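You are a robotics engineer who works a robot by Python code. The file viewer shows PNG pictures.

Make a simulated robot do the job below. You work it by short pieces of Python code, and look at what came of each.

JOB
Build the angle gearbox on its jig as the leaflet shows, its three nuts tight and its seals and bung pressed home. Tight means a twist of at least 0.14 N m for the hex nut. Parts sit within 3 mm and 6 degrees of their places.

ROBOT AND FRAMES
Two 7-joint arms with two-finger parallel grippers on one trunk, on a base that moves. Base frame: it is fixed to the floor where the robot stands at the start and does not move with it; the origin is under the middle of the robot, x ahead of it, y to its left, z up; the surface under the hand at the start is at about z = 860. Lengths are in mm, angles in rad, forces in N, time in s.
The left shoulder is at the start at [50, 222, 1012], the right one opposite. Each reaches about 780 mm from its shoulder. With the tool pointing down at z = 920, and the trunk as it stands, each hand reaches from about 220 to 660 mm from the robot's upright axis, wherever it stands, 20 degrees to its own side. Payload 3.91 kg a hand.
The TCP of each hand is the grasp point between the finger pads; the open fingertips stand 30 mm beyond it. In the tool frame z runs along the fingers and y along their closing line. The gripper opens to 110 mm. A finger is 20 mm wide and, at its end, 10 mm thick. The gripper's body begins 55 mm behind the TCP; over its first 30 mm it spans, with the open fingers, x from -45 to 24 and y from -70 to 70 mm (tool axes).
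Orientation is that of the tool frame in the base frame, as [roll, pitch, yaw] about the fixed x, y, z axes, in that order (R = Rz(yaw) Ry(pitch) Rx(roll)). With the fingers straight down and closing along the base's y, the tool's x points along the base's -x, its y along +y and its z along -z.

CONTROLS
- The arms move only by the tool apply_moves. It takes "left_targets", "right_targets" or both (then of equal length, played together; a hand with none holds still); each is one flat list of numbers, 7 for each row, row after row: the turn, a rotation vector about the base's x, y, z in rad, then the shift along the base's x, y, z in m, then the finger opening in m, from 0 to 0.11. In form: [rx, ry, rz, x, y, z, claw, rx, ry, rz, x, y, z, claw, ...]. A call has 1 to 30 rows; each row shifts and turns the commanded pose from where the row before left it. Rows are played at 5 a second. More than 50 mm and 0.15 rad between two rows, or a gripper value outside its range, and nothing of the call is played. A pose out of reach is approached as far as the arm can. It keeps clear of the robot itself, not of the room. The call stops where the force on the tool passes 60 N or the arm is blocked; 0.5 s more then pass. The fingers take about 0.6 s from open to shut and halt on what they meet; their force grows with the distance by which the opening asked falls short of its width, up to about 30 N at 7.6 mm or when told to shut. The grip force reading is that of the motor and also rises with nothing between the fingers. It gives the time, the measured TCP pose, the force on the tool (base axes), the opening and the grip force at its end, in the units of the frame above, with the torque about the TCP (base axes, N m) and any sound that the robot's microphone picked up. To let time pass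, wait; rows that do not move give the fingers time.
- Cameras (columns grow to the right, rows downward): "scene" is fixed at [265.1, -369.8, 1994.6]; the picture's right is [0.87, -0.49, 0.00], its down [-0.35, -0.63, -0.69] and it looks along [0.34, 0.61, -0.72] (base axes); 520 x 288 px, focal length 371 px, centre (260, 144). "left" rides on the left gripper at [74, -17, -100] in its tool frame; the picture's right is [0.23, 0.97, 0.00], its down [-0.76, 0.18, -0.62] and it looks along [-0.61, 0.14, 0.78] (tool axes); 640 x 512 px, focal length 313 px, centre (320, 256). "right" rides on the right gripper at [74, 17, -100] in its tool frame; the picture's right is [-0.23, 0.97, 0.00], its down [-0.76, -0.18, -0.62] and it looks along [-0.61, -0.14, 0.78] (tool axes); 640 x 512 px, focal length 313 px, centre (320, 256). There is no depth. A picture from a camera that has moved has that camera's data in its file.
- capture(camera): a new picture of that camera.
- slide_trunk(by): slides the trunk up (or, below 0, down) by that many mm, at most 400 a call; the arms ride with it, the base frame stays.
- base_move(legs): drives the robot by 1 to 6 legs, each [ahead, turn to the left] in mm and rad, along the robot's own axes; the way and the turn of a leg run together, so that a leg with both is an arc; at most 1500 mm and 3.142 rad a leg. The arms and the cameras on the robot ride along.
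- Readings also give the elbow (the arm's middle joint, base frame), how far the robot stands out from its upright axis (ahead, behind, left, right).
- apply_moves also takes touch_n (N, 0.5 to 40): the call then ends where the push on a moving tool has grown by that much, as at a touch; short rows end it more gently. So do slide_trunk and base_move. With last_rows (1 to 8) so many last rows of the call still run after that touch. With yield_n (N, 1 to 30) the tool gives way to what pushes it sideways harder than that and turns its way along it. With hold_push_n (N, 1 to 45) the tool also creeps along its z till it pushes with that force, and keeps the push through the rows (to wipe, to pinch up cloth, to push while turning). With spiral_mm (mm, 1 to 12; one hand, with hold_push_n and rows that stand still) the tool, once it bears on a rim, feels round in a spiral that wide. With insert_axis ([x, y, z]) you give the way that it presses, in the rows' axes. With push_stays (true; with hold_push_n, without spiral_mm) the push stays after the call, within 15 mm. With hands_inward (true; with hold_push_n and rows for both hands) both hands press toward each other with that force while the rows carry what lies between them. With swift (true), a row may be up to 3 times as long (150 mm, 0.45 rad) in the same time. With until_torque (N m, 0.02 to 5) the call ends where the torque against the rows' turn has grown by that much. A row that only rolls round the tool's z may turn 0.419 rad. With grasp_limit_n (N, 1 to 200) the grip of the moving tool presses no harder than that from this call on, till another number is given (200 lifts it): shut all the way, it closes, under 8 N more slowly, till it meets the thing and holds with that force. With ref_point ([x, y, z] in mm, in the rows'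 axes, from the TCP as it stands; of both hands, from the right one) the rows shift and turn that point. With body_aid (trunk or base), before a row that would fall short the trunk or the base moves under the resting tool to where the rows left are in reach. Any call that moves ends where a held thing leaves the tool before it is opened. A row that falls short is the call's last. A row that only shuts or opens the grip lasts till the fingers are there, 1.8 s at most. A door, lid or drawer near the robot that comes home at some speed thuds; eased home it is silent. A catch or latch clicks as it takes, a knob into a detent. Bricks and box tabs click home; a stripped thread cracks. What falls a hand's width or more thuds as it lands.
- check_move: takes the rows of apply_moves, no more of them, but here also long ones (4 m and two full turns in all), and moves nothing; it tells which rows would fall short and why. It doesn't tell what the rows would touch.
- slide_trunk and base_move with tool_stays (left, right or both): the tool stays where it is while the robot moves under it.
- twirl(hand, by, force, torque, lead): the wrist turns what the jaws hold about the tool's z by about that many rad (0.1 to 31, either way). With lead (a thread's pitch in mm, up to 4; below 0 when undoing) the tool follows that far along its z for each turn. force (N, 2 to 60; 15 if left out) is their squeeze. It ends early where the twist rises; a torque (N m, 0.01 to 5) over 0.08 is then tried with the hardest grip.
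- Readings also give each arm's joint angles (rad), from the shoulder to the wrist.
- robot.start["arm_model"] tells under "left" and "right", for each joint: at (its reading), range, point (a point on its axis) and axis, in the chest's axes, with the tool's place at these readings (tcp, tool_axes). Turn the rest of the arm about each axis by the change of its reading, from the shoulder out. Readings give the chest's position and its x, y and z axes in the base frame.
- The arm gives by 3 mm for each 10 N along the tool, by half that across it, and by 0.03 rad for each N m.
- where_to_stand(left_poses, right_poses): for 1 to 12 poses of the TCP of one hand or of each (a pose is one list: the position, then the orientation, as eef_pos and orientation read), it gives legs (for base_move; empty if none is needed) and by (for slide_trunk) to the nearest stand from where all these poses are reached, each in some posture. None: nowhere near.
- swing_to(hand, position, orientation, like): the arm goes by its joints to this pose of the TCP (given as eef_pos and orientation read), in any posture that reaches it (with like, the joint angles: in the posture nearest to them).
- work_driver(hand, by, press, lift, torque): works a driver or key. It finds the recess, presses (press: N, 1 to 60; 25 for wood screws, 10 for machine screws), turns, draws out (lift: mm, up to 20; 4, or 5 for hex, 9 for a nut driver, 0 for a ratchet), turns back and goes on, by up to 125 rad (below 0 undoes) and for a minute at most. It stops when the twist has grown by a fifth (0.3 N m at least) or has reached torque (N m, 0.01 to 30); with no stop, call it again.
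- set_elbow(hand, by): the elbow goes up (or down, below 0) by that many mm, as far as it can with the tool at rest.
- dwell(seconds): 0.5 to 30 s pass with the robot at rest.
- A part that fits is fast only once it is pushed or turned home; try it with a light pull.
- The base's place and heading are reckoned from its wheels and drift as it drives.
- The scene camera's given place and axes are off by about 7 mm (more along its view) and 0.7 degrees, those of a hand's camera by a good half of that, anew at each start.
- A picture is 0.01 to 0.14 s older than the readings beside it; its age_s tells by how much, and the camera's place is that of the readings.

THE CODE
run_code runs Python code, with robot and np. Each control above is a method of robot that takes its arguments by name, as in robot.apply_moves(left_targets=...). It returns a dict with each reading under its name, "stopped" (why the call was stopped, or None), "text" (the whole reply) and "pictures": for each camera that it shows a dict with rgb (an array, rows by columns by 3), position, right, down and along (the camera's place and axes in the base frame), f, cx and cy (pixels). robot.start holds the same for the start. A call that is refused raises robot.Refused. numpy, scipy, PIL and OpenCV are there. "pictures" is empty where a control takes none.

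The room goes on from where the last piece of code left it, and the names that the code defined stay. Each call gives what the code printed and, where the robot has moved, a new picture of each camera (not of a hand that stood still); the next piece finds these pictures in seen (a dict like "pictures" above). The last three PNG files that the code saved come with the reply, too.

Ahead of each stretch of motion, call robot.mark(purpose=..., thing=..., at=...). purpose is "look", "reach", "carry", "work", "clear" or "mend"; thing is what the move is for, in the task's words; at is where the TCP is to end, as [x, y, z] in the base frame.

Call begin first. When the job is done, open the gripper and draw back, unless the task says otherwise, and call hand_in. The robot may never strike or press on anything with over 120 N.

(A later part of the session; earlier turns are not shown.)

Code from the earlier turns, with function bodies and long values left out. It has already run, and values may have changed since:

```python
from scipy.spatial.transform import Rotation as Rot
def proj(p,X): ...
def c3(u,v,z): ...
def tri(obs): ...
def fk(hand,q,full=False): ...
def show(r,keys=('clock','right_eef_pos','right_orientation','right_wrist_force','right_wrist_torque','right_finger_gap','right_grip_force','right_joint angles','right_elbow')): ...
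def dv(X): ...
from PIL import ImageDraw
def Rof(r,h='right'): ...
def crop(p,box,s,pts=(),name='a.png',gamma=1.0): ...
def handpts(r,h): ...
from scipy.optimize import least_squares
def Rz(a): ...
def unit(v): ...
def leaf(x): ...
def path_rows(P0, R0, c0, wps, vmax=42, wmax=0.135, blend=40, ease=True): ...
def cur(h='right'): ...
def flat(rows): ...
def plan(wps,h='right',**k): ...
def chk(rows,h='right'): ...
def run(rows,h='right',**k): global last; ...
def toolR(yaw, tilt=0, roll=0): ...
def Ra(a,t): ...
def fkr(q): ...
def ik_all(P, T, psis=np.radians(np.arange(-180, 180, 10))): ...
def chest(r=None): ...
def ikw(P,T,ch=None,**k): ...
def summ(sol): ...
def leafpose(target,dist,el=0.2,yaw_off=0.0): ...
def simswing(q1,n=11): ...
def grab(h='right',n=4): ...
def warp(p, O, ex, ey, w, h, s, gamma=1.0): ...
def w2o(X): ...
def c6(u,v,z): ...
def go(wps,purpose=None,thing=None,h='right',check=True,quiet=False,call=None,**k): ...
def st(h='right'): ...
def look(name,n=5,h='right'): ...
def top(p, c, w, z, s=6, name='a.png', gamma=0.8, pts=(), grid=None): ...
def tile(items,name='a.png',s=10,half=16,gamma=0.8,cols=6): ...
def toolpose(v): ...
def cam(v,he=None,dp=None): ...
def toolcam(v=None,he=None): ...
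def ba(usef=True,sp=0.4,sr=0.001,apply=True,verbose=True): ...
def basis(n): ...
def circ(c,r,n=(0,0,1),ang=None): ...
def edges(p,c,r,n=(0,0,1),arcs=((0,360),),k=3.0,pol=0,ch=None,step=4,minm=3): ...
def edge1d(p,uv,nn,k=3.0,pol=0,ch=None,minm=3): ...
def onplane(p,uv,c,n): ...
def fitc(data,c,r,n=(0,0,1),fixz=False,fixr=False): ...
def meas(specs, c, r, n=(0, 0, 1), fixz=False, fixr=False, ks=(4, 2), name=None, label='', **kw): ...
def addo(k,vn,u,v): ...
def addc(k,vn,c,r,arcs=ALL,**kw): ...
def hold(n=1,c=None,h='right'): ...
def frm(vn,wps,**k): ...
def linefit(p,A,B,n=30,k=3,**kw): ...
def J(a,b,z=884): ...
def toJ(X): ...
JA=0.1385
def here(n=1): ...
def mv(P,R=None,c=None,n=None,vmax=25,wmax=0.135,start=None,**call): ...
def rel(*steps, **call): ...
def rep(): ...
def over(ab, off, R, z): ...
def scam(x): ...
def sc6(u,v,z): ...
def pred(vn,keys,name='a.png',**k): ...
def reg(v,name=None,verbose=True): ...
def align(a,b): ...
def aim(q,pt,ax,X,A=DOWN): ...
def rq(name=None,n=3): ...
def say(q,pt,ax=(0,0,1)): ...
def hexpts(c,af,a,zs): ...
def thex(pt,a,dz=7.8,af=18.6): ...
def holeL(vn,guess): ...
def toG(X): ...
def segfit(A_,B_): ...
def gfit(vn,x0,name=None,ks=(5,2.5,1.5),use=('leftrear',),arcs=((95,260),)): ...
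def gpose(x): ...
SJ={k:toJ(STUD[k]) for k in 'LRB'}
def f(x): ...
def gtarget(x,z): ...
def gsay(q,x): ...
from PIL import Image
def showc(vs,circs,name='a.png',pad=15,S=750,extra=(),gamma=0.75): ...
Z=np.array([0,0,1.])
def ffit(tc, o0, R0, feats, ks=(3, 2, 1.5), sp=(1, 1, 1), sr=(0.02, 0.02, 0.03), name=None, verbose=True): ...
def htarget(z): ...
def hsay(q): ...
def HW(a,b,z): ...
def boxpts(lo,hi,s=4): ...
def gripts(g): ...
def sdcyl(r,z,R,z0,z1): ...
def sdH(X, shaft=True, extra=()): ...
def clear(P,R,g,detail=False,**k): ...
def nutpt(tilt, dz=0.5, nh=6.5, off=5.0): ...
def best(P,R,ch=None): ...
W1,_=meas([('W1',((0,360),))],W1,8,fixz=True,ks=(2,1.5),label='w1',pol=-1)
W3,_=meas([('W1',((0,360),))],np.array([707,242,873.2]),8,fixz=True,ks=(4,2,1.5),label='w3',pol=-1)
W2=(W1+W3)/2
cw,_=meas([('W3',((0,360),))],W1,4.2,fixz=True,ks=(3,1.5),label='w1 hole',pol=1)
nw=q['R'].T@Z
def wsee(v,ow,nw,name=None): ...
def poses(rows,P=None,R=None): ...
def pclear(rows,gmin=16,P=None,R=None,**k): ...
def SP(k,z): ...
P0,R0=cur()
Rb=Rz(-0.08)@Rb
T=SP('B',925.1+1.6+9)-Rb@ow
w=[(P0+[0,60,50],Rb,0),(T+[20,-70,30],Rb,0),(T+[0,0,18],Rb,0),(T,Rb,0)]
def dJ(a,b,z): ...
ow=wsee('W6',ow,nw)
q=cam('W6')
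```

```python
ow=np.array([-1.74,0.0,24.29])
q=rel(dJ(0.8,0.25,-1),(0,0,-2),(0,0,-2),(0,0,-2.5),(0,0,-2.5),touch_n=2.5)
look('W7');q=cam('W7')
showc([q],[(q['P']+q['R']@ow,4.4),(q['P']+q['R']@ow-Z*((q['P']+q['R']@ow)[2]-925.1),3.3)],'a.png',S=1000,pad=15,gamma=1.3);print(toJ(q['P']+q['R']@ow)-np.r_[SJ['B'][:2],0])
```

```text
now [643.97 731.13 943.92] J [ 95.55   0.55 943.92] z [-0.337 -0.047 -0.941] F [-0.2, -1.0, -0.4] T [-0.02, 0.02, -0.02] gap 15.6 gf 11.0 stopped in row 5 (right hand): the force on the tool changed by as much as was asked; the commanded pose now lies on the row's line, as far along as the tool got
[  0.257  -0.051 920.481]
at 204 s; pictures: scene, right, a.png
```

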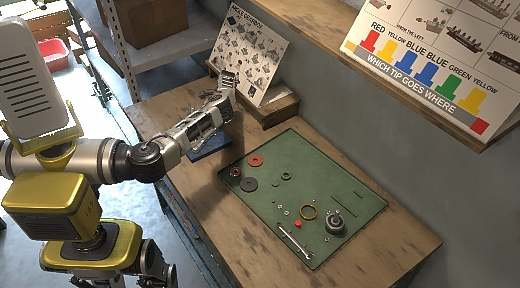

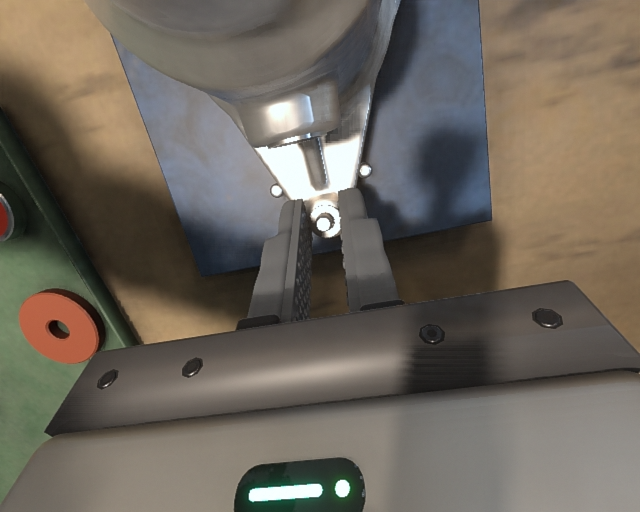

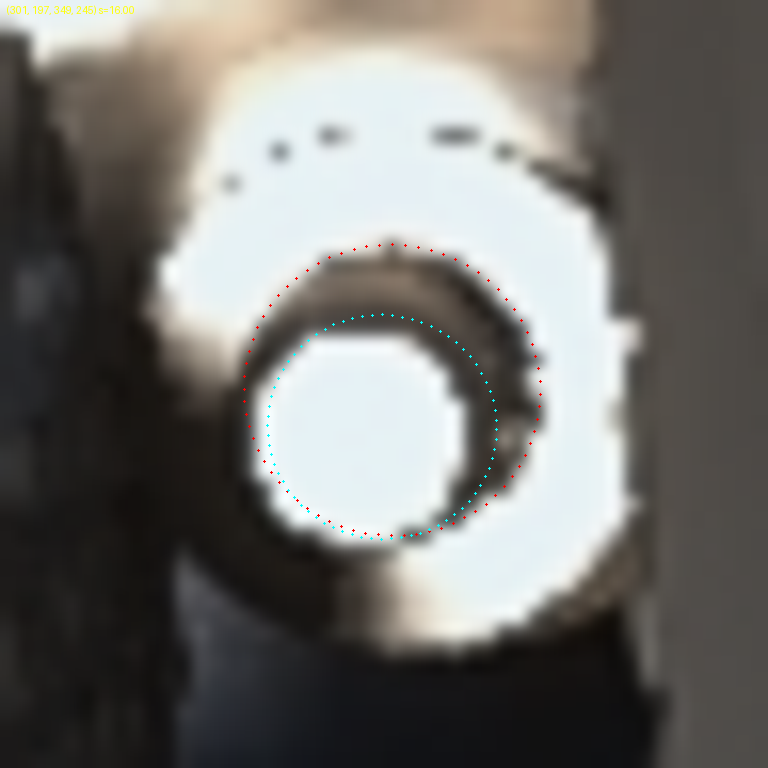

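```python
robot.mark(purpose='clear',thing='first washer',at=[float(x) for x in q['P']])
q=rel((0,0,0,24),(0,0,0.5,24),(0,0,5,24),(1,0,14,24),grasp_limit_n=200)
look('W8');q=cam('W8')
showc([q],[(SP('B',913.2),8),(SP('B',925.1),3.3)],'a.png',S=900,pad=15,gamma=1.3)
Rw2=toolR(np.radians(75),np.radians(-22));pw=np.array([-3,0,26.3])
P0,R0=cur()
G=W2-Z*0.8-Rw2@pw
w=[(P0+[15,-15,25],R0,24),(P0+[45,-130,35],None,24),(G+[0,25,80],Rw2,24),(G+[0,0,26],Rw2,24)]
assert pclear(plan(w))>8
go(w,'reach','second washer')
look('W9')
showc(['W9'],[(W2,8),(W2,4.2)],'b.png',S=900,pad=50)
```

```text
now [645.67 730.95 963.65] J [ 97.21   0.15 963.65] z [-0.337 -0.046 -0.94 ] F [0.5, -0.4, -0.3] T [0.01, 0.04, -0.02] gap 24.2 gf 0.1 None
clearance {'fing': (30.3, 0), 'body': (66.3, 0), 'wrist': (104.6, 0), 'cam': (36.5, 0)}
16 rows: every row is in reach
stop: None t 209.1 P [700.1, 282.2, 922.4] z [-0.104 -0.365 -0.925] y [-0.964  0.266  0.003] F [-0.2, 0.1, 0.4] T [-0.02, -0.03, 0.0] gap 24.2 gf 0.0 
   q [1.667, 1.869, -2.053, 1.677, 1.351, -1.546, -0.375] elb [538.5, 156.9, 1209.8] chest z 1224.1
   > right joints allow a turn about the tool's z of: [3.316, -2.618]
at 209 s; pictures: scene, right, a.png, b.png
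```

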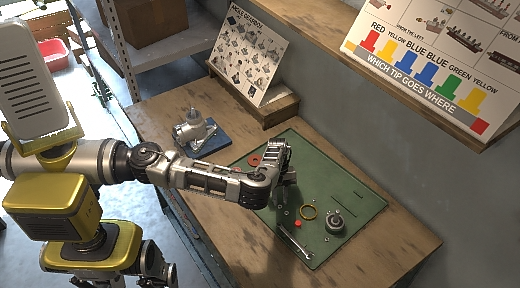

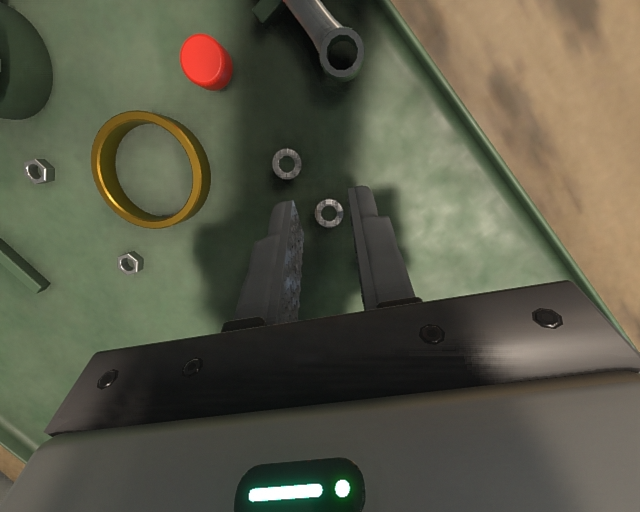

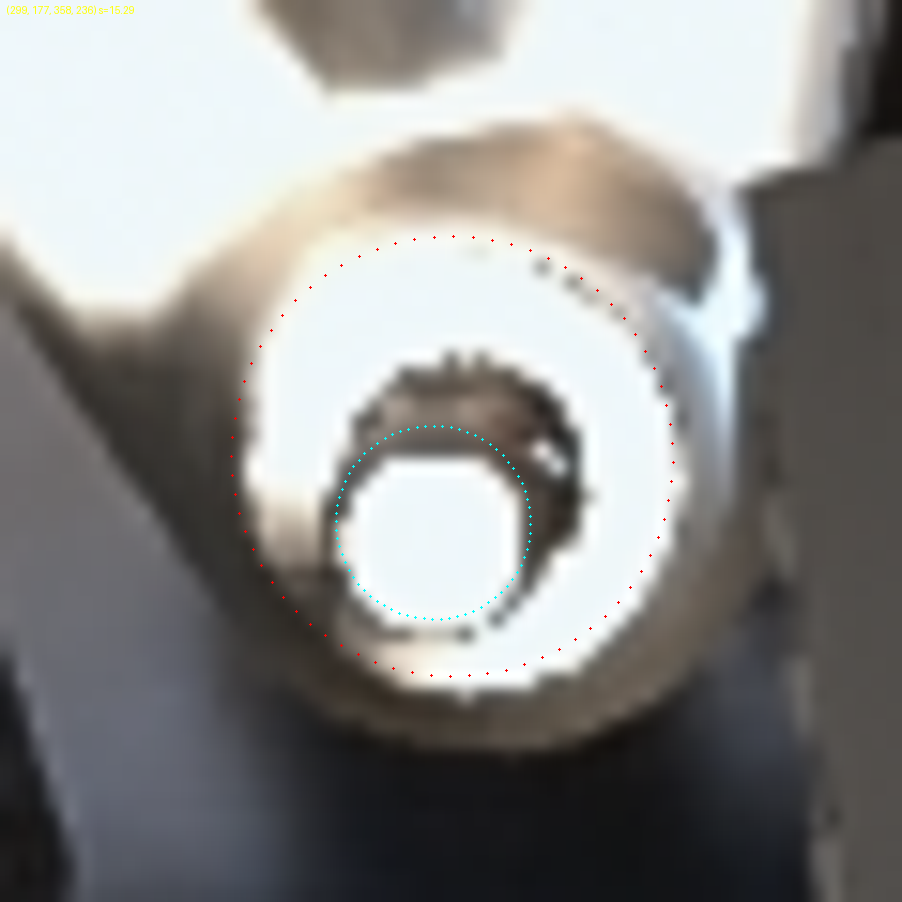

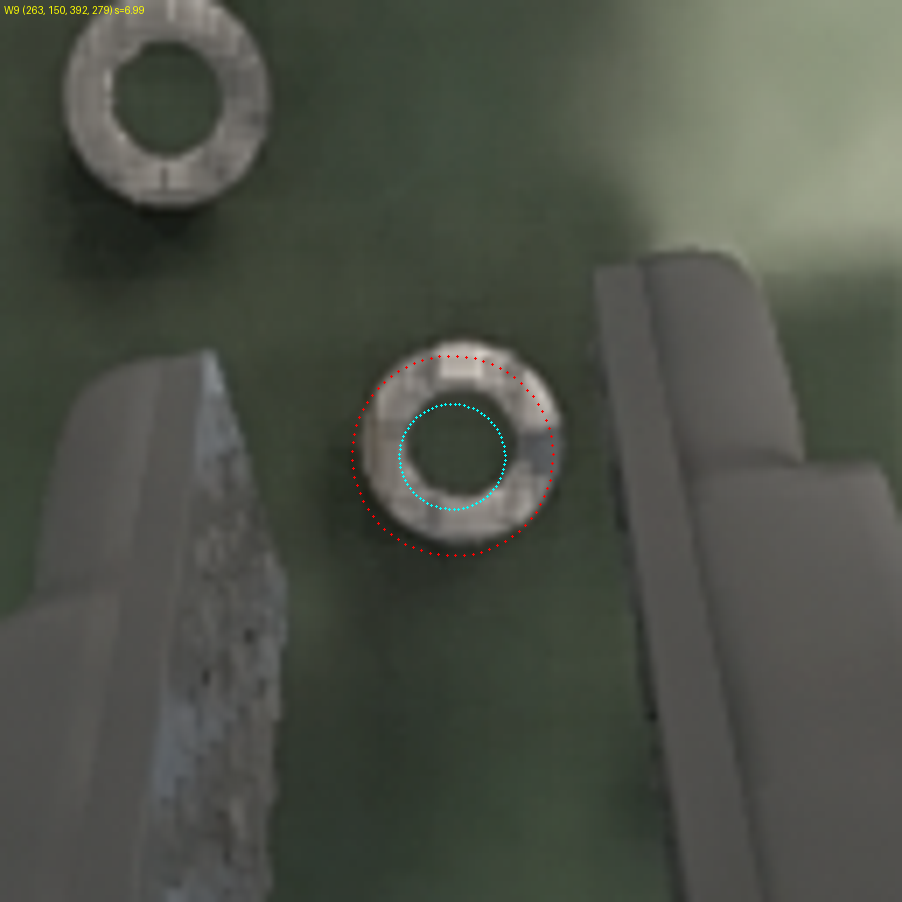

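```python
W2,_=meas([('W9',((0,360),))],W2,8,fixz=True,ks=(4,2,1.5),label='w2',pol=-1)
q=cam('W9')
G=W2-Z*0.8-Rw2@pw
q=mv(G,Rw2,22,vmax=14,start=q,touch_n=4)
look('W10');q=cam('W10')
c,_=meas([('W10',((0,360),))],W2,8,fixz=True,ks=(3,1.5),label='w2',pol=-1)
o=q['R'].T@(c-q['P']);print(o)
assert abs(o[1])<1.5 and 22<o[2]<27.5 and abs(o[0])<6
q=rel((0,0,0,0),(0,0,0,0),grasp_limit_n=12)
look('W11');q=cam('W11')
cw,_=meas([('W11',((0,360),))],c,4.4,fixz=True,ks=(3,1.5),label='w2 hole',pol=1)
ow=q['R'].T@(cw-q['P']);nw=q['R'].T@Z;print(ow)
robot.mark(purpose='carry',thing='second washer onto the left stud',at=[float(x) for x in SP('L',940)])
q=rel((0,0,6),(-1,2,14),(-2,4,12))
look('W12');ow=wsee('W12',ow,nw,'a.png')
P0,R0=cur()
Rb=align(R0@nw,Z)@R0;Rb=Rz(np.radians(8))@Rb
T=SP('L',925.1+1.6+7)-Rb@ow
w=[(P0+[-60,170,150],Rb,0),(T+[30,-110,165],Rb,0),(T+[0,20,150],Rb,0),(T+[0,8,40],Rb,0),(T,Rb,0)]
pclear(plan(w));c=chk(plan(w))
```

```text
w2 c [697.96 275.32 873.2 ] dia 15.75 err 0.1 n 90
  now [700.56 283.91 898.76] J [  89.85 -450.19  898.76] z [-0.098 -0.357 -0.929] F [0.2, 0.4, -0.4] T [0.0, 0.01, -0.01] gap 22.5 None
w2 c [699.55 276.59 873.2 ] dia 16.0 err 0.12 n 64
[-2.65  -0.975 26.46 ]
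  now [700.61 283.91 898.86] J [  89.9  -450.2   898.86] z [-0.097 -0.357 -0.929] F [0.0, 0.3, 0.0] T [-0.02, 0.01, 0.01] gap 14.8 gf 11.4 None
w2 hole c [698.72 276.37 873.2 ] dia 8.59 err 0.1 n 90
[-2.275 -0.171 26.719]
  now [697.5  288.8  930.06] J [  87.5  -444.93  930.06] z [-0.097 -0.357 -0.929] F [-0.1, -0.1, 0.7] T [-0.02, 0.04, 0.0] gap 14.8 gf 12.6 None
washer in hand [-2.1  -0.07 26.79] hole 8.48 err 0.15
clearance {'fing': (10.0, 19), 'body': (26.5, 19), 'wrist': (77.1, 19), 'cam': (44.0, 19)}
20 rows: every row is in reach
at 213 s; pictures: scene, right, a.png
```

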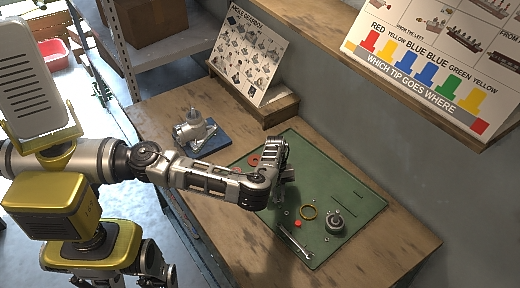

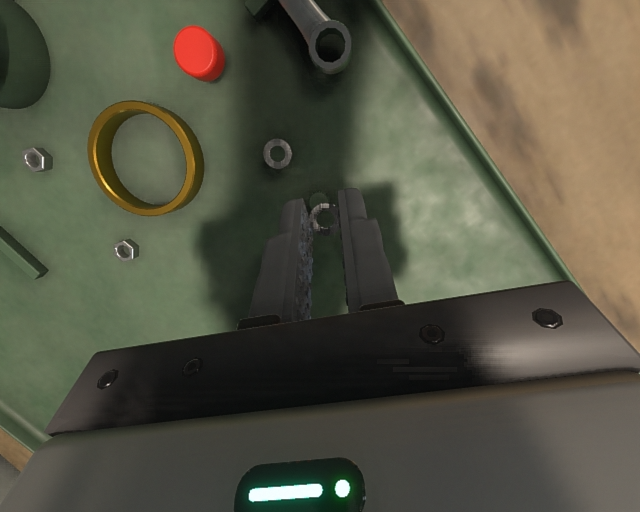

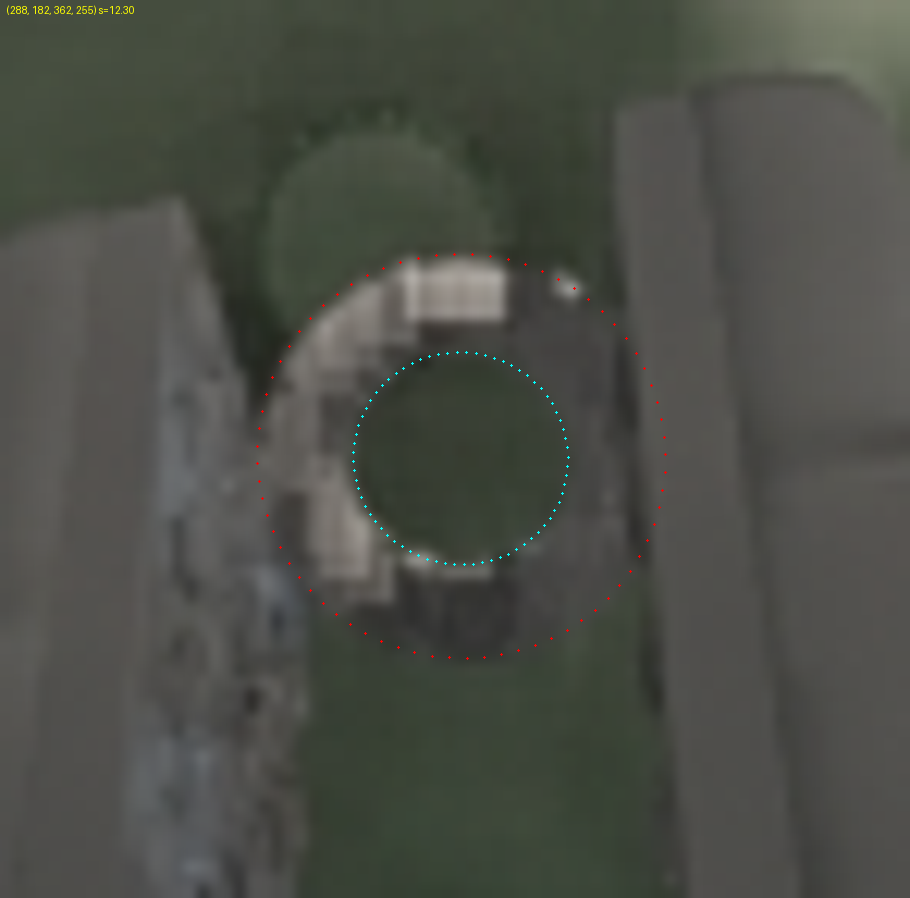

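```python
go(w,'carry','second washer onto the left stud',check=False,vmax=38)
def studview(v,k,pt,rh=4.3,name='a.png',gamma=1.0,pad=15):
    look(v);q=cam(v);X=q['P']+q['R']@pt
    showc([q],[(X,rh),(np.r_[X[:2],925.1],3.3),(SP(k,925.1),0.3)],name,S=1000,pad=pad,gamma=gamma);print('raw err',(toJ(X)-np.r_[SJ[k][:2],0]).round(2));return q
q=studview('W13','L',ow,pad=25)
```

```text
stop: None t 217.9 P [503.2, 785.9, 959.6] z [-0.043 -0.373 -0.927] y [-0.993  0.117 -0.001] F [-0.8, -0.4, -0.3] T [0.01, -0.01, -0.02] gap 14.8 gf 12.3 
   q [1.567, 0.279, -1.962, 0.904, 1.892, -1.642, 0.192] elb [516.8, 581.1, 1218.0] chest z 1226.8
   > right joints allow a turn about the tool's z of: [2.967, -3.142]
raw err [  0.3    2.67 933.94]
at 218 s; pictures: scene, right, a.png
```

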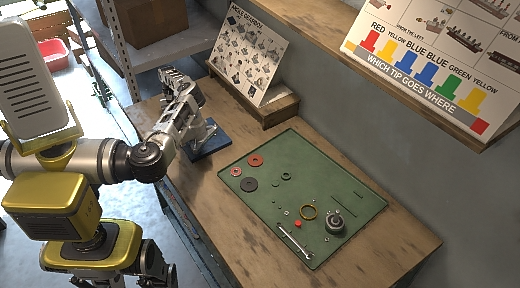

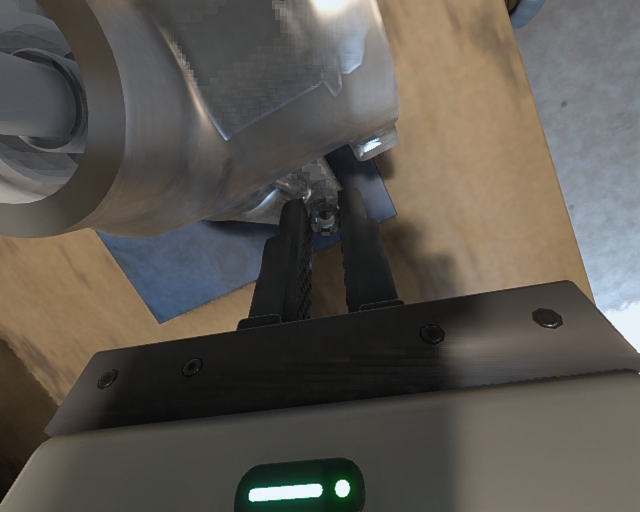

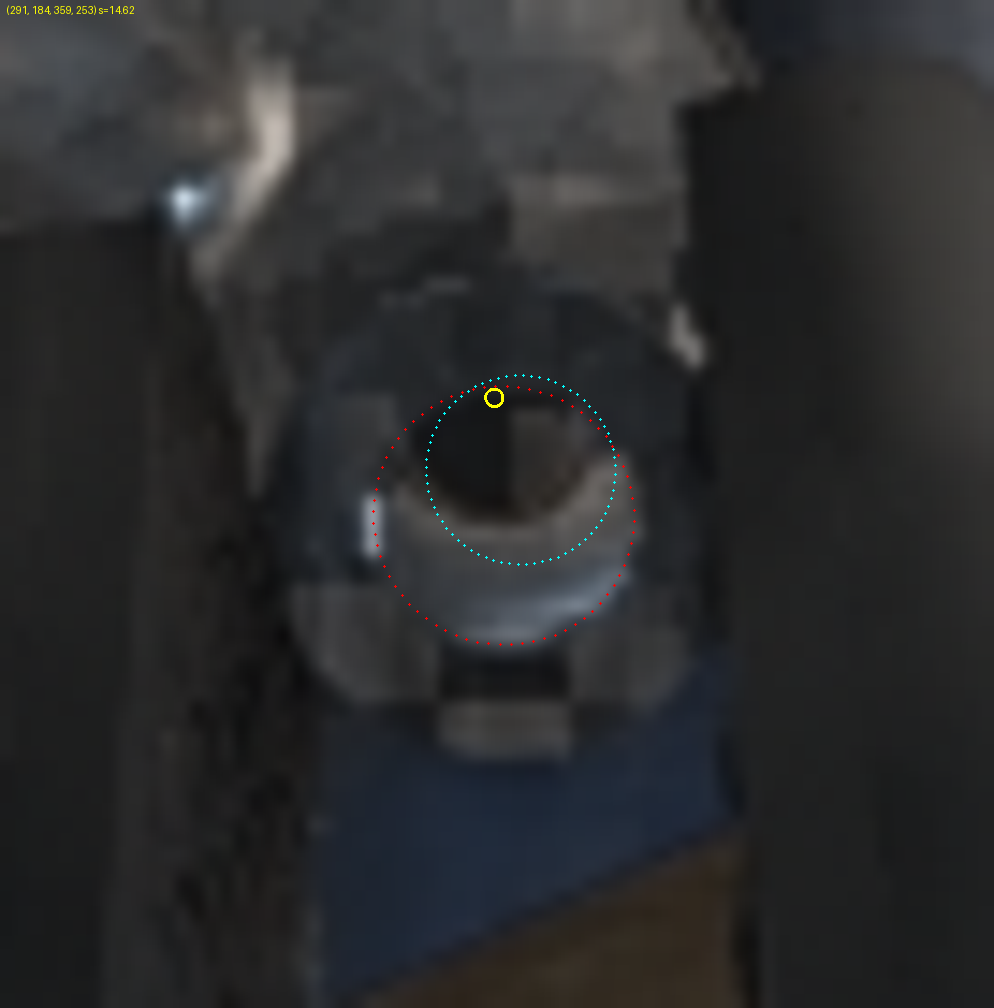

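```python
def zoom(p,box,s,circs=(),name='a.png',lo=None,hi=None,gamma=1.0,pts=()):
    a=p['rgb'].astype(float)[box[1]:box[3],box[0]:box[2]]
    lo=np.percentile(a,0.5) if lo is None else lo;hi=np.percentile(a,97) if hi is None else hi
    a=(255*np.clip((a-lo)/(hi-lo),0,1)**gamma).astype(np.uint8)
    im=Image.fromarray(a).resize((int(a.shape[1]*s),int(a.shape[0]*s)),Image.BICUBIC);d=ImageDraw.Draw(im)
    for i,c in enumerate(list(circs)+([None] if len(pts) else [])):
        for u in proj(p,circ(*c)[::2] if c is not None else np.array(pts)): x=(u[0]-box[0])*s;y=(u[1]-box[1])*s;d.ellipse([x-1,y-1,x+1,y+1],fill=['red','cyan','yellow','magenta','lime','blue'][i%6])
    if name: im.save(name)
    return im
q=cam('W13');X=q['P']+q['R']@ow
S=onplane(q,np.array([[291+503/14.62,184+426/14.62]]),[0,0,925.1],Z)[0];print((S-X).round(2))
zoom(q,(300,192,350,242),20,[(X,4.3),(S,3.3),(S-Z*1,4),(S-Z*13.5,4.3)])
```

```text
[ 0.1  -1.67 -8.84]
at 218 s; pictures: a.png
```

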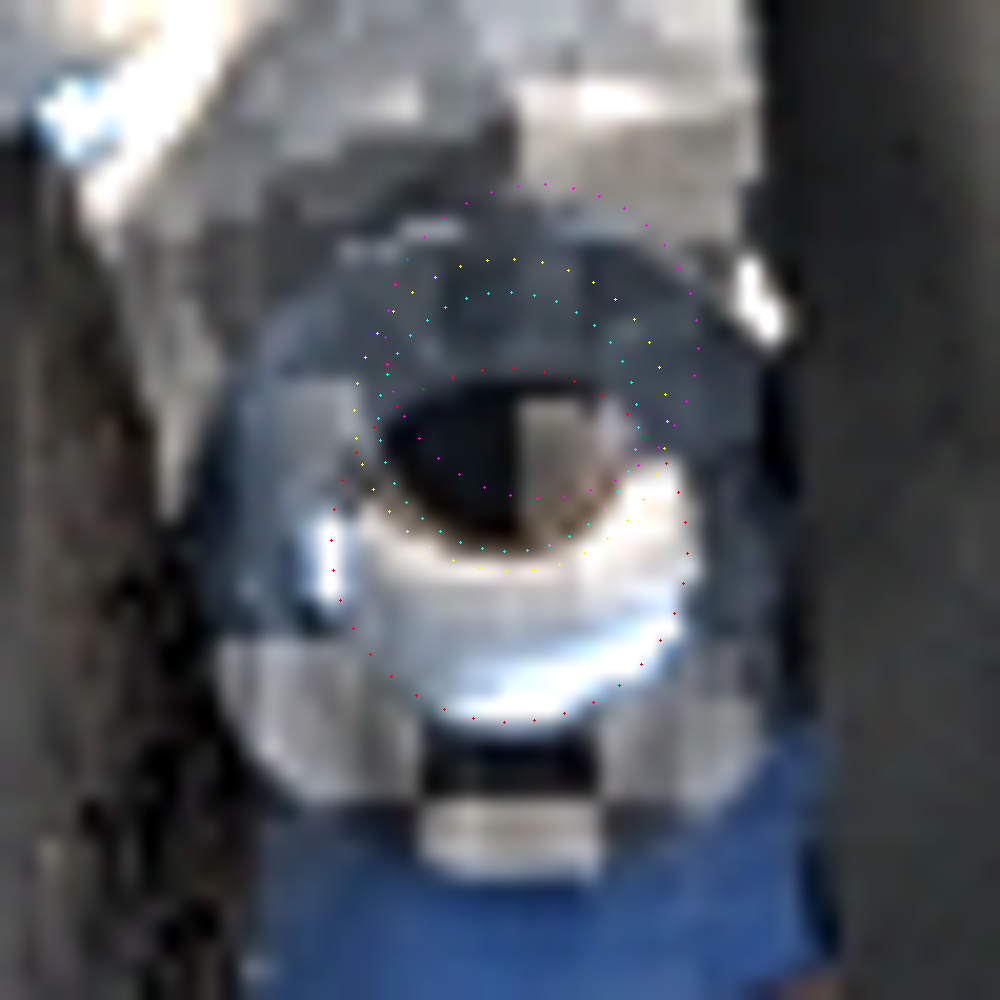

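```python
q=rel((0.1,-1.6,-3),(0,0,-2.3))
look('W14');q=cam('W14');X=q['P']+q['R']@ow;print((toJ(X)-np.r_[SJ['L'][:2],0]).round(2))
zoom(q,(300,192,350,242),20,[(X,4.3),(np.r_[X[:2],925.1],3.3)])
```

```text
now [503.7  783.85 954.73] J [-36.1   72.14 954.73] z [-0.043 -0.374 -0.926] F [0.0, -0.9, 0.3] T [0.01, -0.06, 0.0] gap 14.8 gf 12.0 None
[  0.78  -0.15 929.13]
at 219 s; pictures: scene, right, a.png
```

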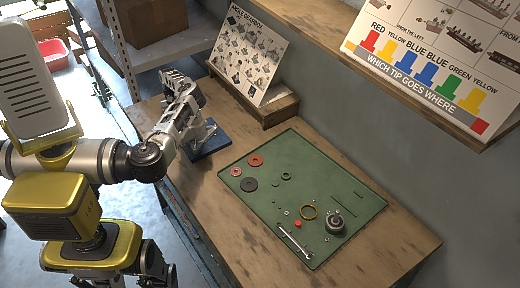

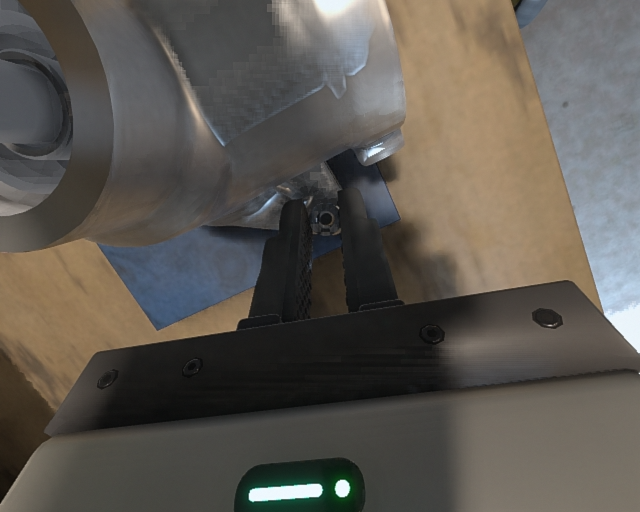

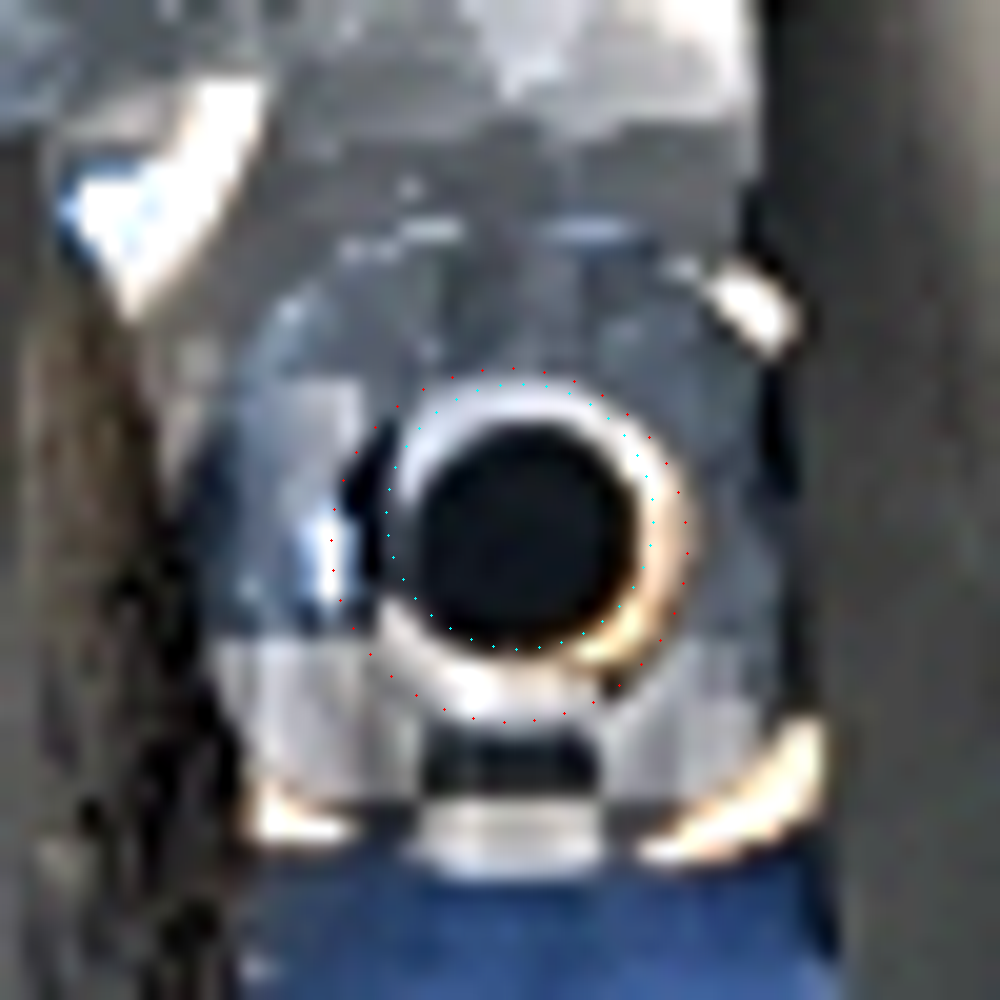

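```python
q=rel((-0.1,0.4,-1),(0,0,-2),(0,0,-2),(0,0,-2.5),(0,0,-2.5),touch_n=2.5)
look('W15');q=cam('W15');X=q['P']+q['R']@ow;print((toJ(X)-np.r_[SJ['L'][:2],0]).round(2))
zoom(q,(300,192,350,242),20,[(X,4.3),(np.r_[X[:2],925.1],3.0)])
```

```text
now [502.09 783.82 944.43] J [-37.7   72.33 944.43] z [-0.043 -0.374 -0.926] F [-0.6, -0.8, 0.4] T [0.03, 0.02, 0.0] gap 14.8 gf 12.3 None
[ -0.82   0.05 918.82]
at 220 s; pictures: scene, right, a.png
```

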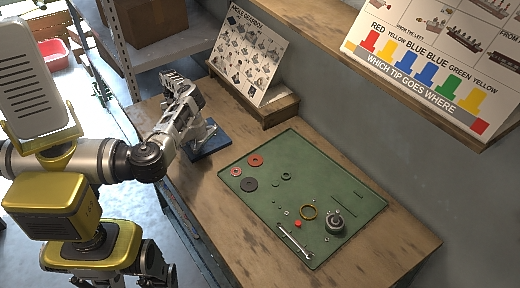

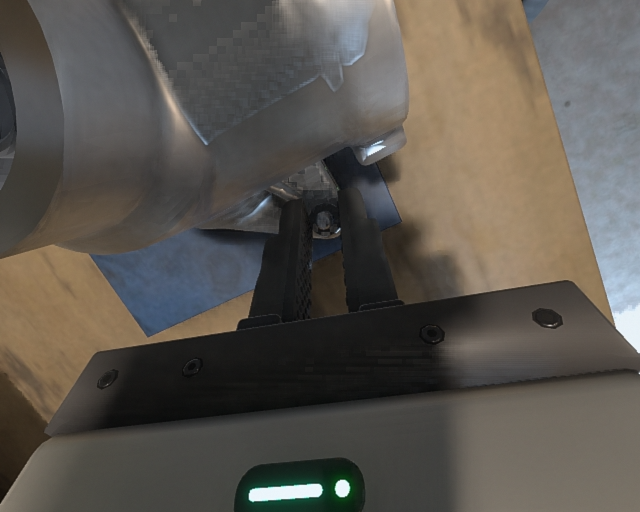

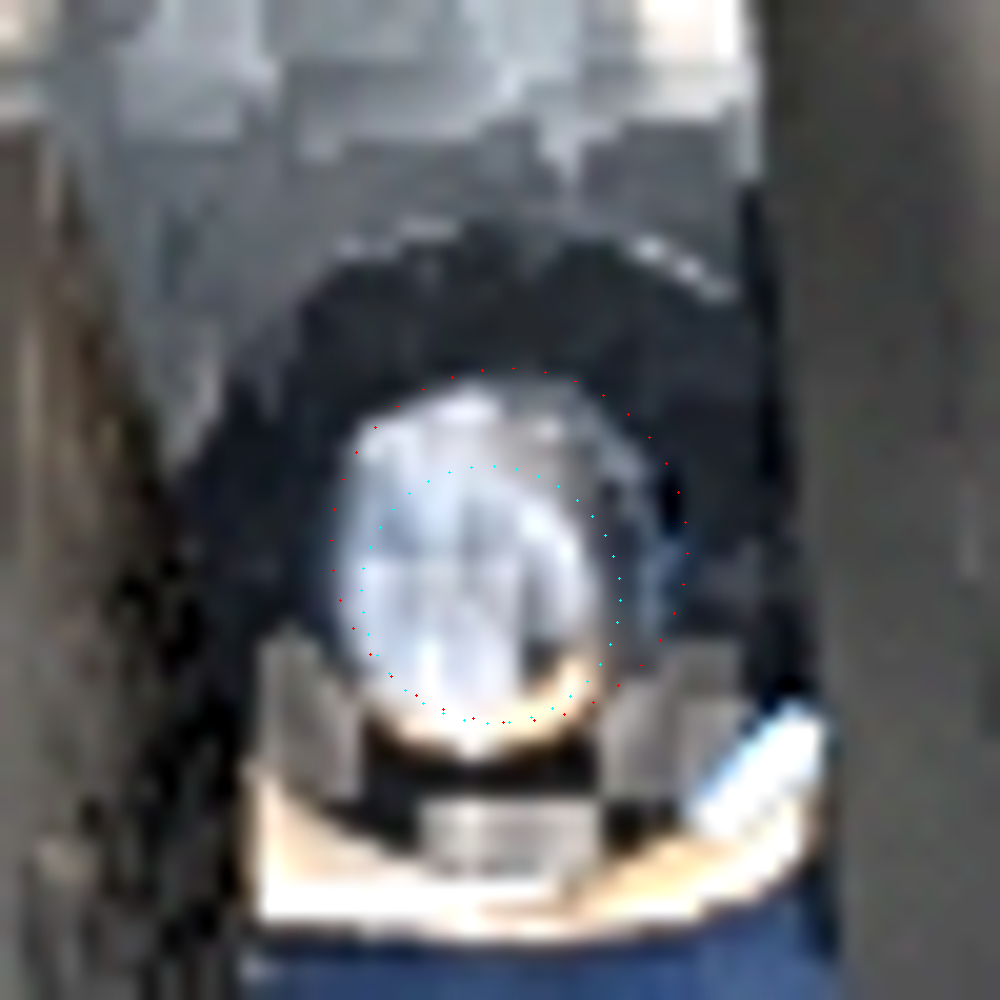

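```python
robot.mark(purpose='clear',thing='second washer',at=[float(x) for x in q['P']])
q=rel((0,0,0,22),(0,0,0.5,22),(0,0,5,22),(0,3,14,22),grasp_limit_n=200)
look('W16');q=cam('W16')
zoom(q,(295,165,365,235),14,[(SP('L',913.2),8),(SP('L',925.1),3.0)])
Rw3=toolR(np.radians(5),np.radians(-22));pw=np.array([-3,0,26.3])
P0,R0=cur()
G=W3-Z*0.8-Rw3@pw
w=[(P0+[0,15,130],R0,24),(P0+[45,-130,145],toolR(np.radians(65),np.radians(-22)),24),(G+[-30,120,140],toolR(np.radians(15),np.radians(-22)),24),(G+[0,0,50],Rw3,24),(G+[0,0,26],Rw3,24)]
assert pclear(plan(w))>8
go(w,'reach','third washer')
look('W17')
showc(['W17'],[(W3,8),(W3,4.2)],'b.png',S=900,pad=50)
```

```text
now [502.84 786.1  964.65] J [-36.64  74.49 964.65] z [-0.042 -0.374 -0.927] F [0.1, 0.6, 0.1] T [0.01, 0.0, 0.01] gap 21.6 gf 0.0 None
clearance {'fing': (10.4, 0), 'body': (34.6, 0), 'wrist': (89.3, 0), 'cam': (51.9, 0)}
21 rows: every row is in reach
stop: None t 226.1 P [714.5, 242.2, 923.9] z [-0.369 -0.029 -0.929] y [-0.086  0.996  0.003] F [0.3, -1.4, 0.5] T [-0.04, 0.0, 0.04] gap 23.8 gf 0.0 
   q [1.808, 1.904, -2.152, 1.262, 1.738, -1.566, 0.332] elb [535.5, 151.6, 1201.4] chest z 1231.3
   > right joints allow a turn about the tool's z of: [2.618, -3.316]
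at 226 s; pictures: scene, right, a.png, b.png
```

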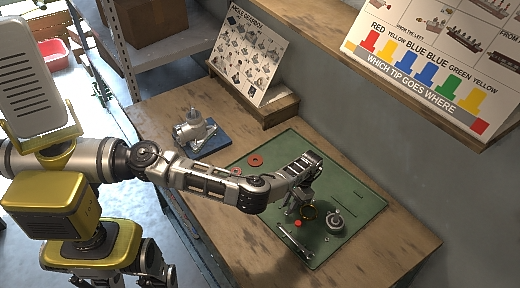

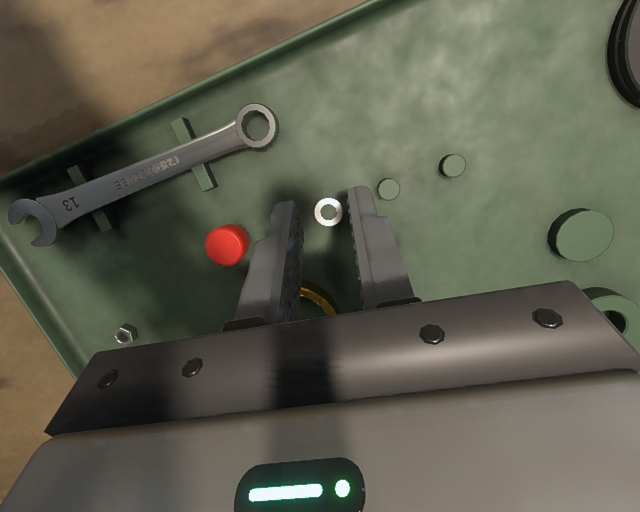

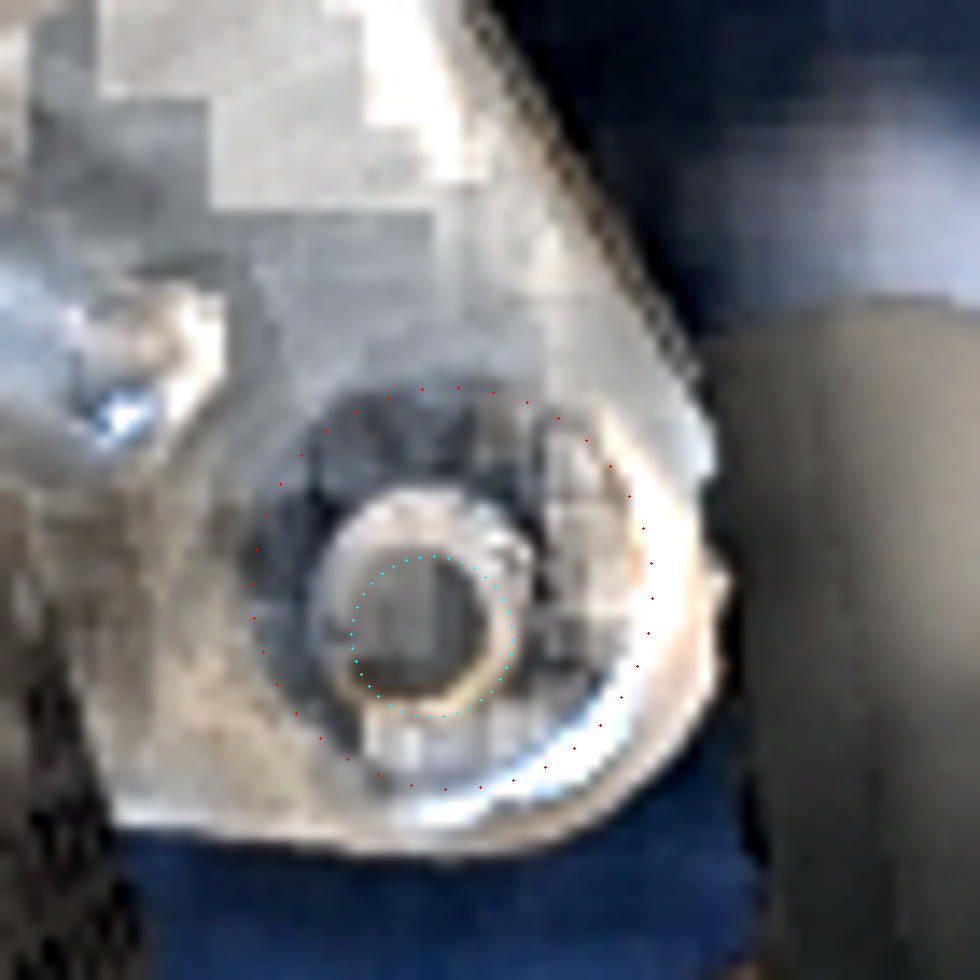

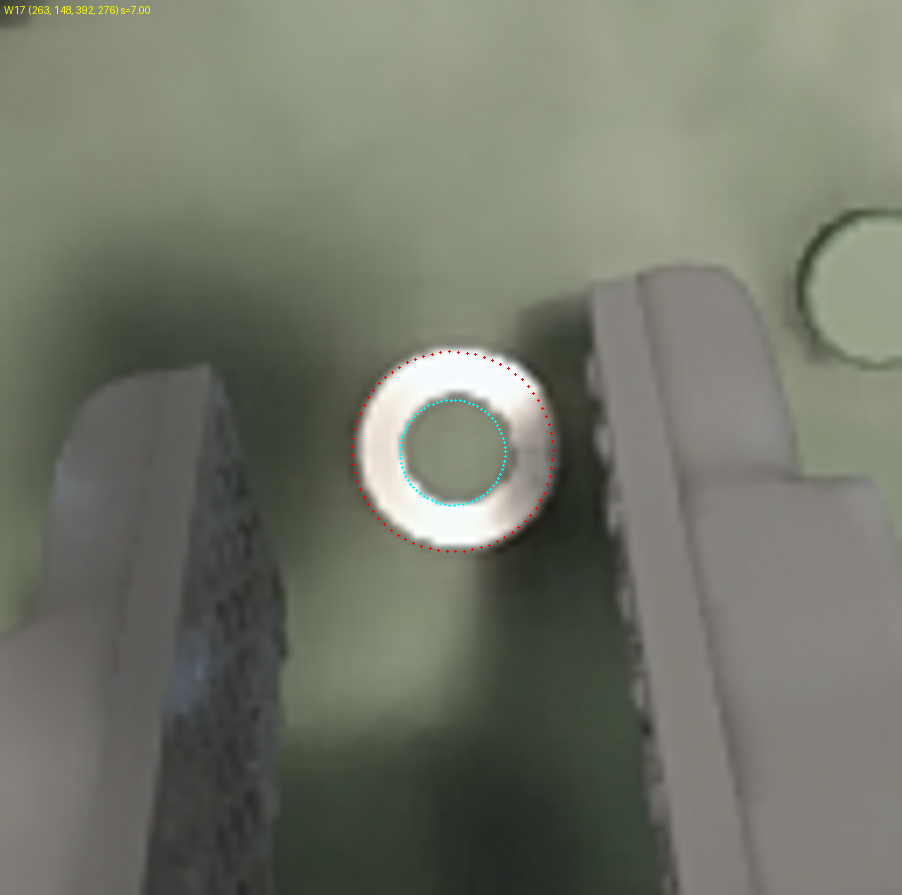

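```python
W3,_=meas([('W17',((0,360),))],W3,8,fixz=True,ks=(4,2,1.5),label='w3',pol=-1)
q=cam('W17')
G=W3-Z*0.8-Rw3@pw
q=mv(G,Rw3,22,vmax=14,start=q,touch_n=4)
look('W18');q=cam('W18')
c,_=meas([('W18',((0,360),))],W3,8,fixz=True,ks=(3,1.5),label='w3',pol=-1)
o=q['R'].T@(c-q['P']);print(o)
assert abs(o[1])<1.5 and 22<o[2]<27.5 and abs(o[0])<6
q=rel((0,0,0,0),(0,0,0,0),grasp_limit_n=12)
look('W19');q=cam('W19')
cw,_=meas([('W19',((0,360),))],c,4.4,fixz=True,ks=(3,1.5),label='w3 hole',pol=1)
ow=q['R'].T@(cw-q['P']);nw=q['R'].T@Z;print(ow)
robot.mark(purpose='carry',thing='third washer onto the right stud',at=[float(x) for x in SP('R',940)])
q=rel((0,0,6),(-1,2,14),(-2,4,12))
look('W20');ow=wsee('W20',ow,nw,'a.png')
P0,R0=cur()
Rb0=align(R0@nw,Z)@R0
for out in (290,297,304):
    Rb=Rz(np.radians(out-360+8-5))@Rb0
    T=SP('R',925.1+1.6+7)-Rb@ow
    w=[(P0+[-40,80,50],Rz(-0.25)@Rb0,0),(T+[25,-60,35],Rb,0),(T+[2,-6,20],Rb,0),(T,Rb,0)]
    pclear(plan(w));c=chk(plan(w));print(clear(T-Z*15,Rb,22,True),best(T,Rb))
```

```text
w3 c [707.15 242.45 873.2 ] dia 15.83 err 0.1 n 89
  now [714.34 242.93 897.79] J [  97.85 -492.69  897.79] z [-0.37  -0.031 -0.928] F [0.0, 0.4, 0.0] T [-0.05, 0.01, -0.01] gap 21.9 None
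w3 c [707.03 242.18 873.2 ] dia 15.86 err 0.1 n 90
[-2.319 -0.148 25.562]
  now [713.5  242.48 897.21] J [  96.95 -493.02  897.21] z [-0.372 -0.037 -0.927] F [-0.1, 0.0, -0.7] T [-0.05, 0.01, 0.0] gap 15.1 gf 11.7 None
w3 hole c [705.81 241.72 873.2 ] dia 8.88 err 0.14 n 89
[-1.823  0.043 25.157]
  now [710.23 247.93 931.51] J [  94.47 -487.16  931.51] z [-0.373 -0.038 -0.927] F [-1.1, 0.0, -0.6] T [0.0, 0.02, 0.0] gap 15.1 gf 10.9 None
washer in hand [-1.75 -0.01 25.19] hole 8.7 err 0.12
clearance {'fing': (10.1, 12), 'body': (22.0, 12), 'wrist': (74.3, 12), 'cam': (9.3, 12)}
13 rows: every row is in reach
{'fing': 11.9, 'body': 21.2, 'wrist': 68.4, 'cam': 2.9} {(0, 0): (50, np.float64(0.32), [0.23, 0.82, -0.17, 2.04, 1.12, -1.64, 2.69]), (0, 1): (60, np.float64(0.47), [0.28, 0.96, -0.3, 2.04, -1.94, 1.5, -0.39]), (1, 0): (140, np.float64(0.24), [-0.81, 2.32, 0.17, 2.04, 2.07, -0.32, 2.65]), (1, 1): (130, np.float64(0.28), [-0.87, 2.18, 0.31, 2.04, -1.29, 0.46, -0.34])}
clearance {'fing': (8.8, 12), 'body': (15.0, 12), 'wrist': (70.4, 12), 'cam': (12.0, 12)}
13 rows: every row is in reach
{'fing': 10.9, 'body': 15.0, 'wrist': 64.2, 'cam': 8.2} {(0, 0): (60, np.float64(0.39), [0.31, 0.96, -0.32, 2.0, 1.25, -1.52, 2.61]), (0, 1): (70, np.float64(0.51), [0.43, 1.09, -0.51, 2.0, -1.8, 1.38, -0.49]), (1, 0): (130, np.float64(0.27), [-0.88, 2.18, 0.32, 2.0, 1.99, -0.5, 2.55]), (1, 1): (130, np.float64(0.27), [-0.88, 2.18, 0.32, 2.0, -1.16, 0.5, -0.59])}
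clearance {'fing': (7.7, 12), 'body': (8.2, 12), 'wrist': (66.2, 12), 'cam': (17.4, 12)}
13 rows: every row is in reach
{'fing': 8.4, 'body': 8.2, 'wrist': 60.0, 'cam': 14.2} {(0, 0): (70, np.float64(0.49), [0.47, 1.08, -0.54, 1.96, 1.39, -1.4, 2.51]), (0, 1): (70, np.float64(0.55), [0.47, 1.08, -0.54, 1.96, -1.75, 1.4, -0.63]), (1, 0): (130, np.float64(0.25), [-0.9, 2.19, 0.34, 1.96, 2.1, -0.54, 2.33]), (1, 1): (130, np.float64(0.25), [-0.9, 2.19, 0.34, 1.96, -1.04, 0.54, -0.81])}
at 230 s; pictures: scene, right, a.png
```

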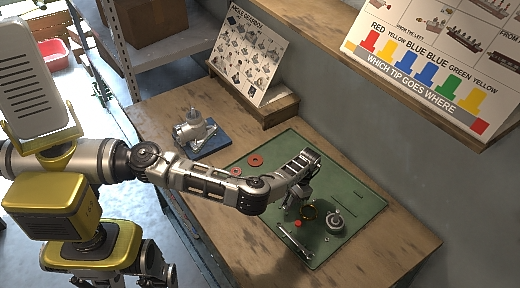

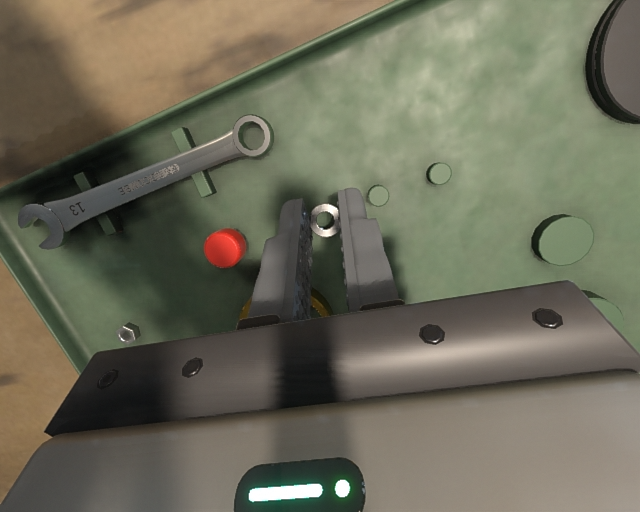

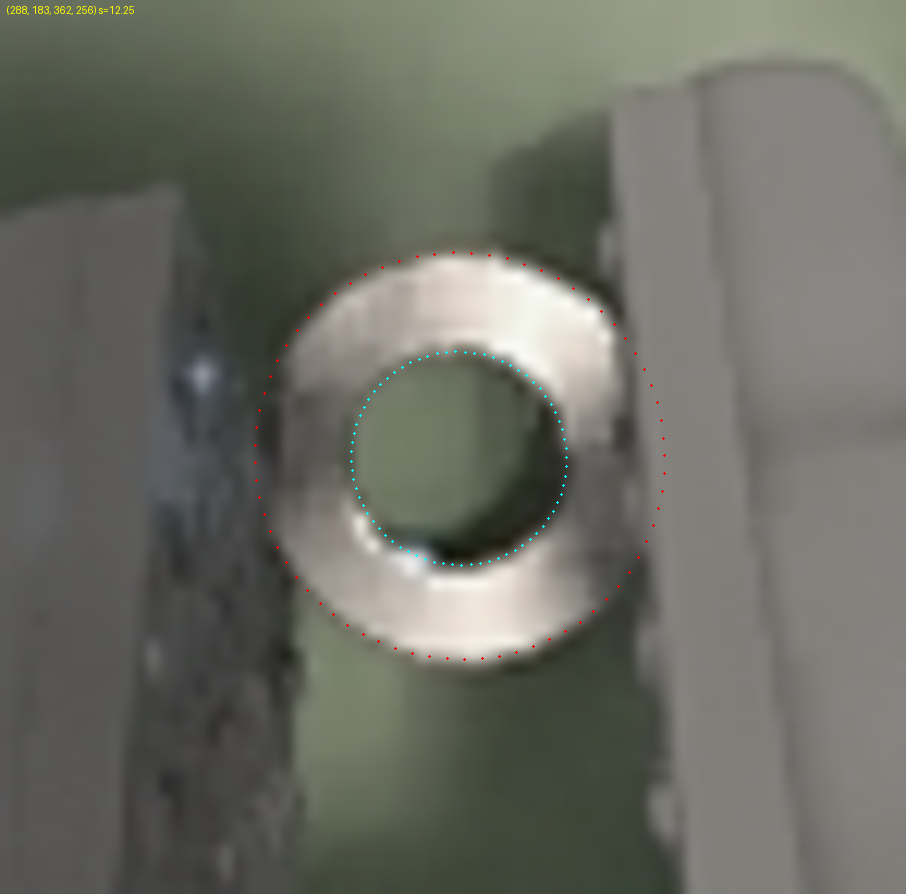

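```python
Rb=Rz(np.radians(298-360+8-5))@Rb0
T=SP('R',925.1+1.6+6)-Rb@ow
w=[(P0+[-40,80,50],Rz(-0.25)@Rb0,0),(T+[25,-60,35],Rb,0),(T+[2,-6,20],Rb,0),(T,Rb,0)]
go(w,'carry','third washer onto the right stud',vmax=38)
look('W21');q=cam('W21');X=q['P']+q['R']@ow;print((toJ(X)-np.r_[SJ['R'][:2],0]).round(2))
zoom(q,(300,192,350,242),20,[(X,4.3),(np.r_[X[:2],925.1],3.0),(SP('R',925.1),0.2)])
```

```text
14 rows: every row is in reach
stop: None t 232.8 P [523.8, 643.0, 955.0] z [-0.218  0.307 -0.926] y [0.81  0.586 0.003] F [0.0, -0.6, 0.8] T [0.0, 0.0, 0.02] gap 15.1 gf 10.7 
   q [1.721, 1.243, -2.096, 1.991, 1.634, -0.846, 2.676] elb [612.3, 319.7, 1234.3] chest z 1229.4
   > right joints allow a turn about the tool's z of: [0.349, -5.585]
[ -0.09   0.67 930.7 ]
at 233 s; pictures: scene, right, a.png
```

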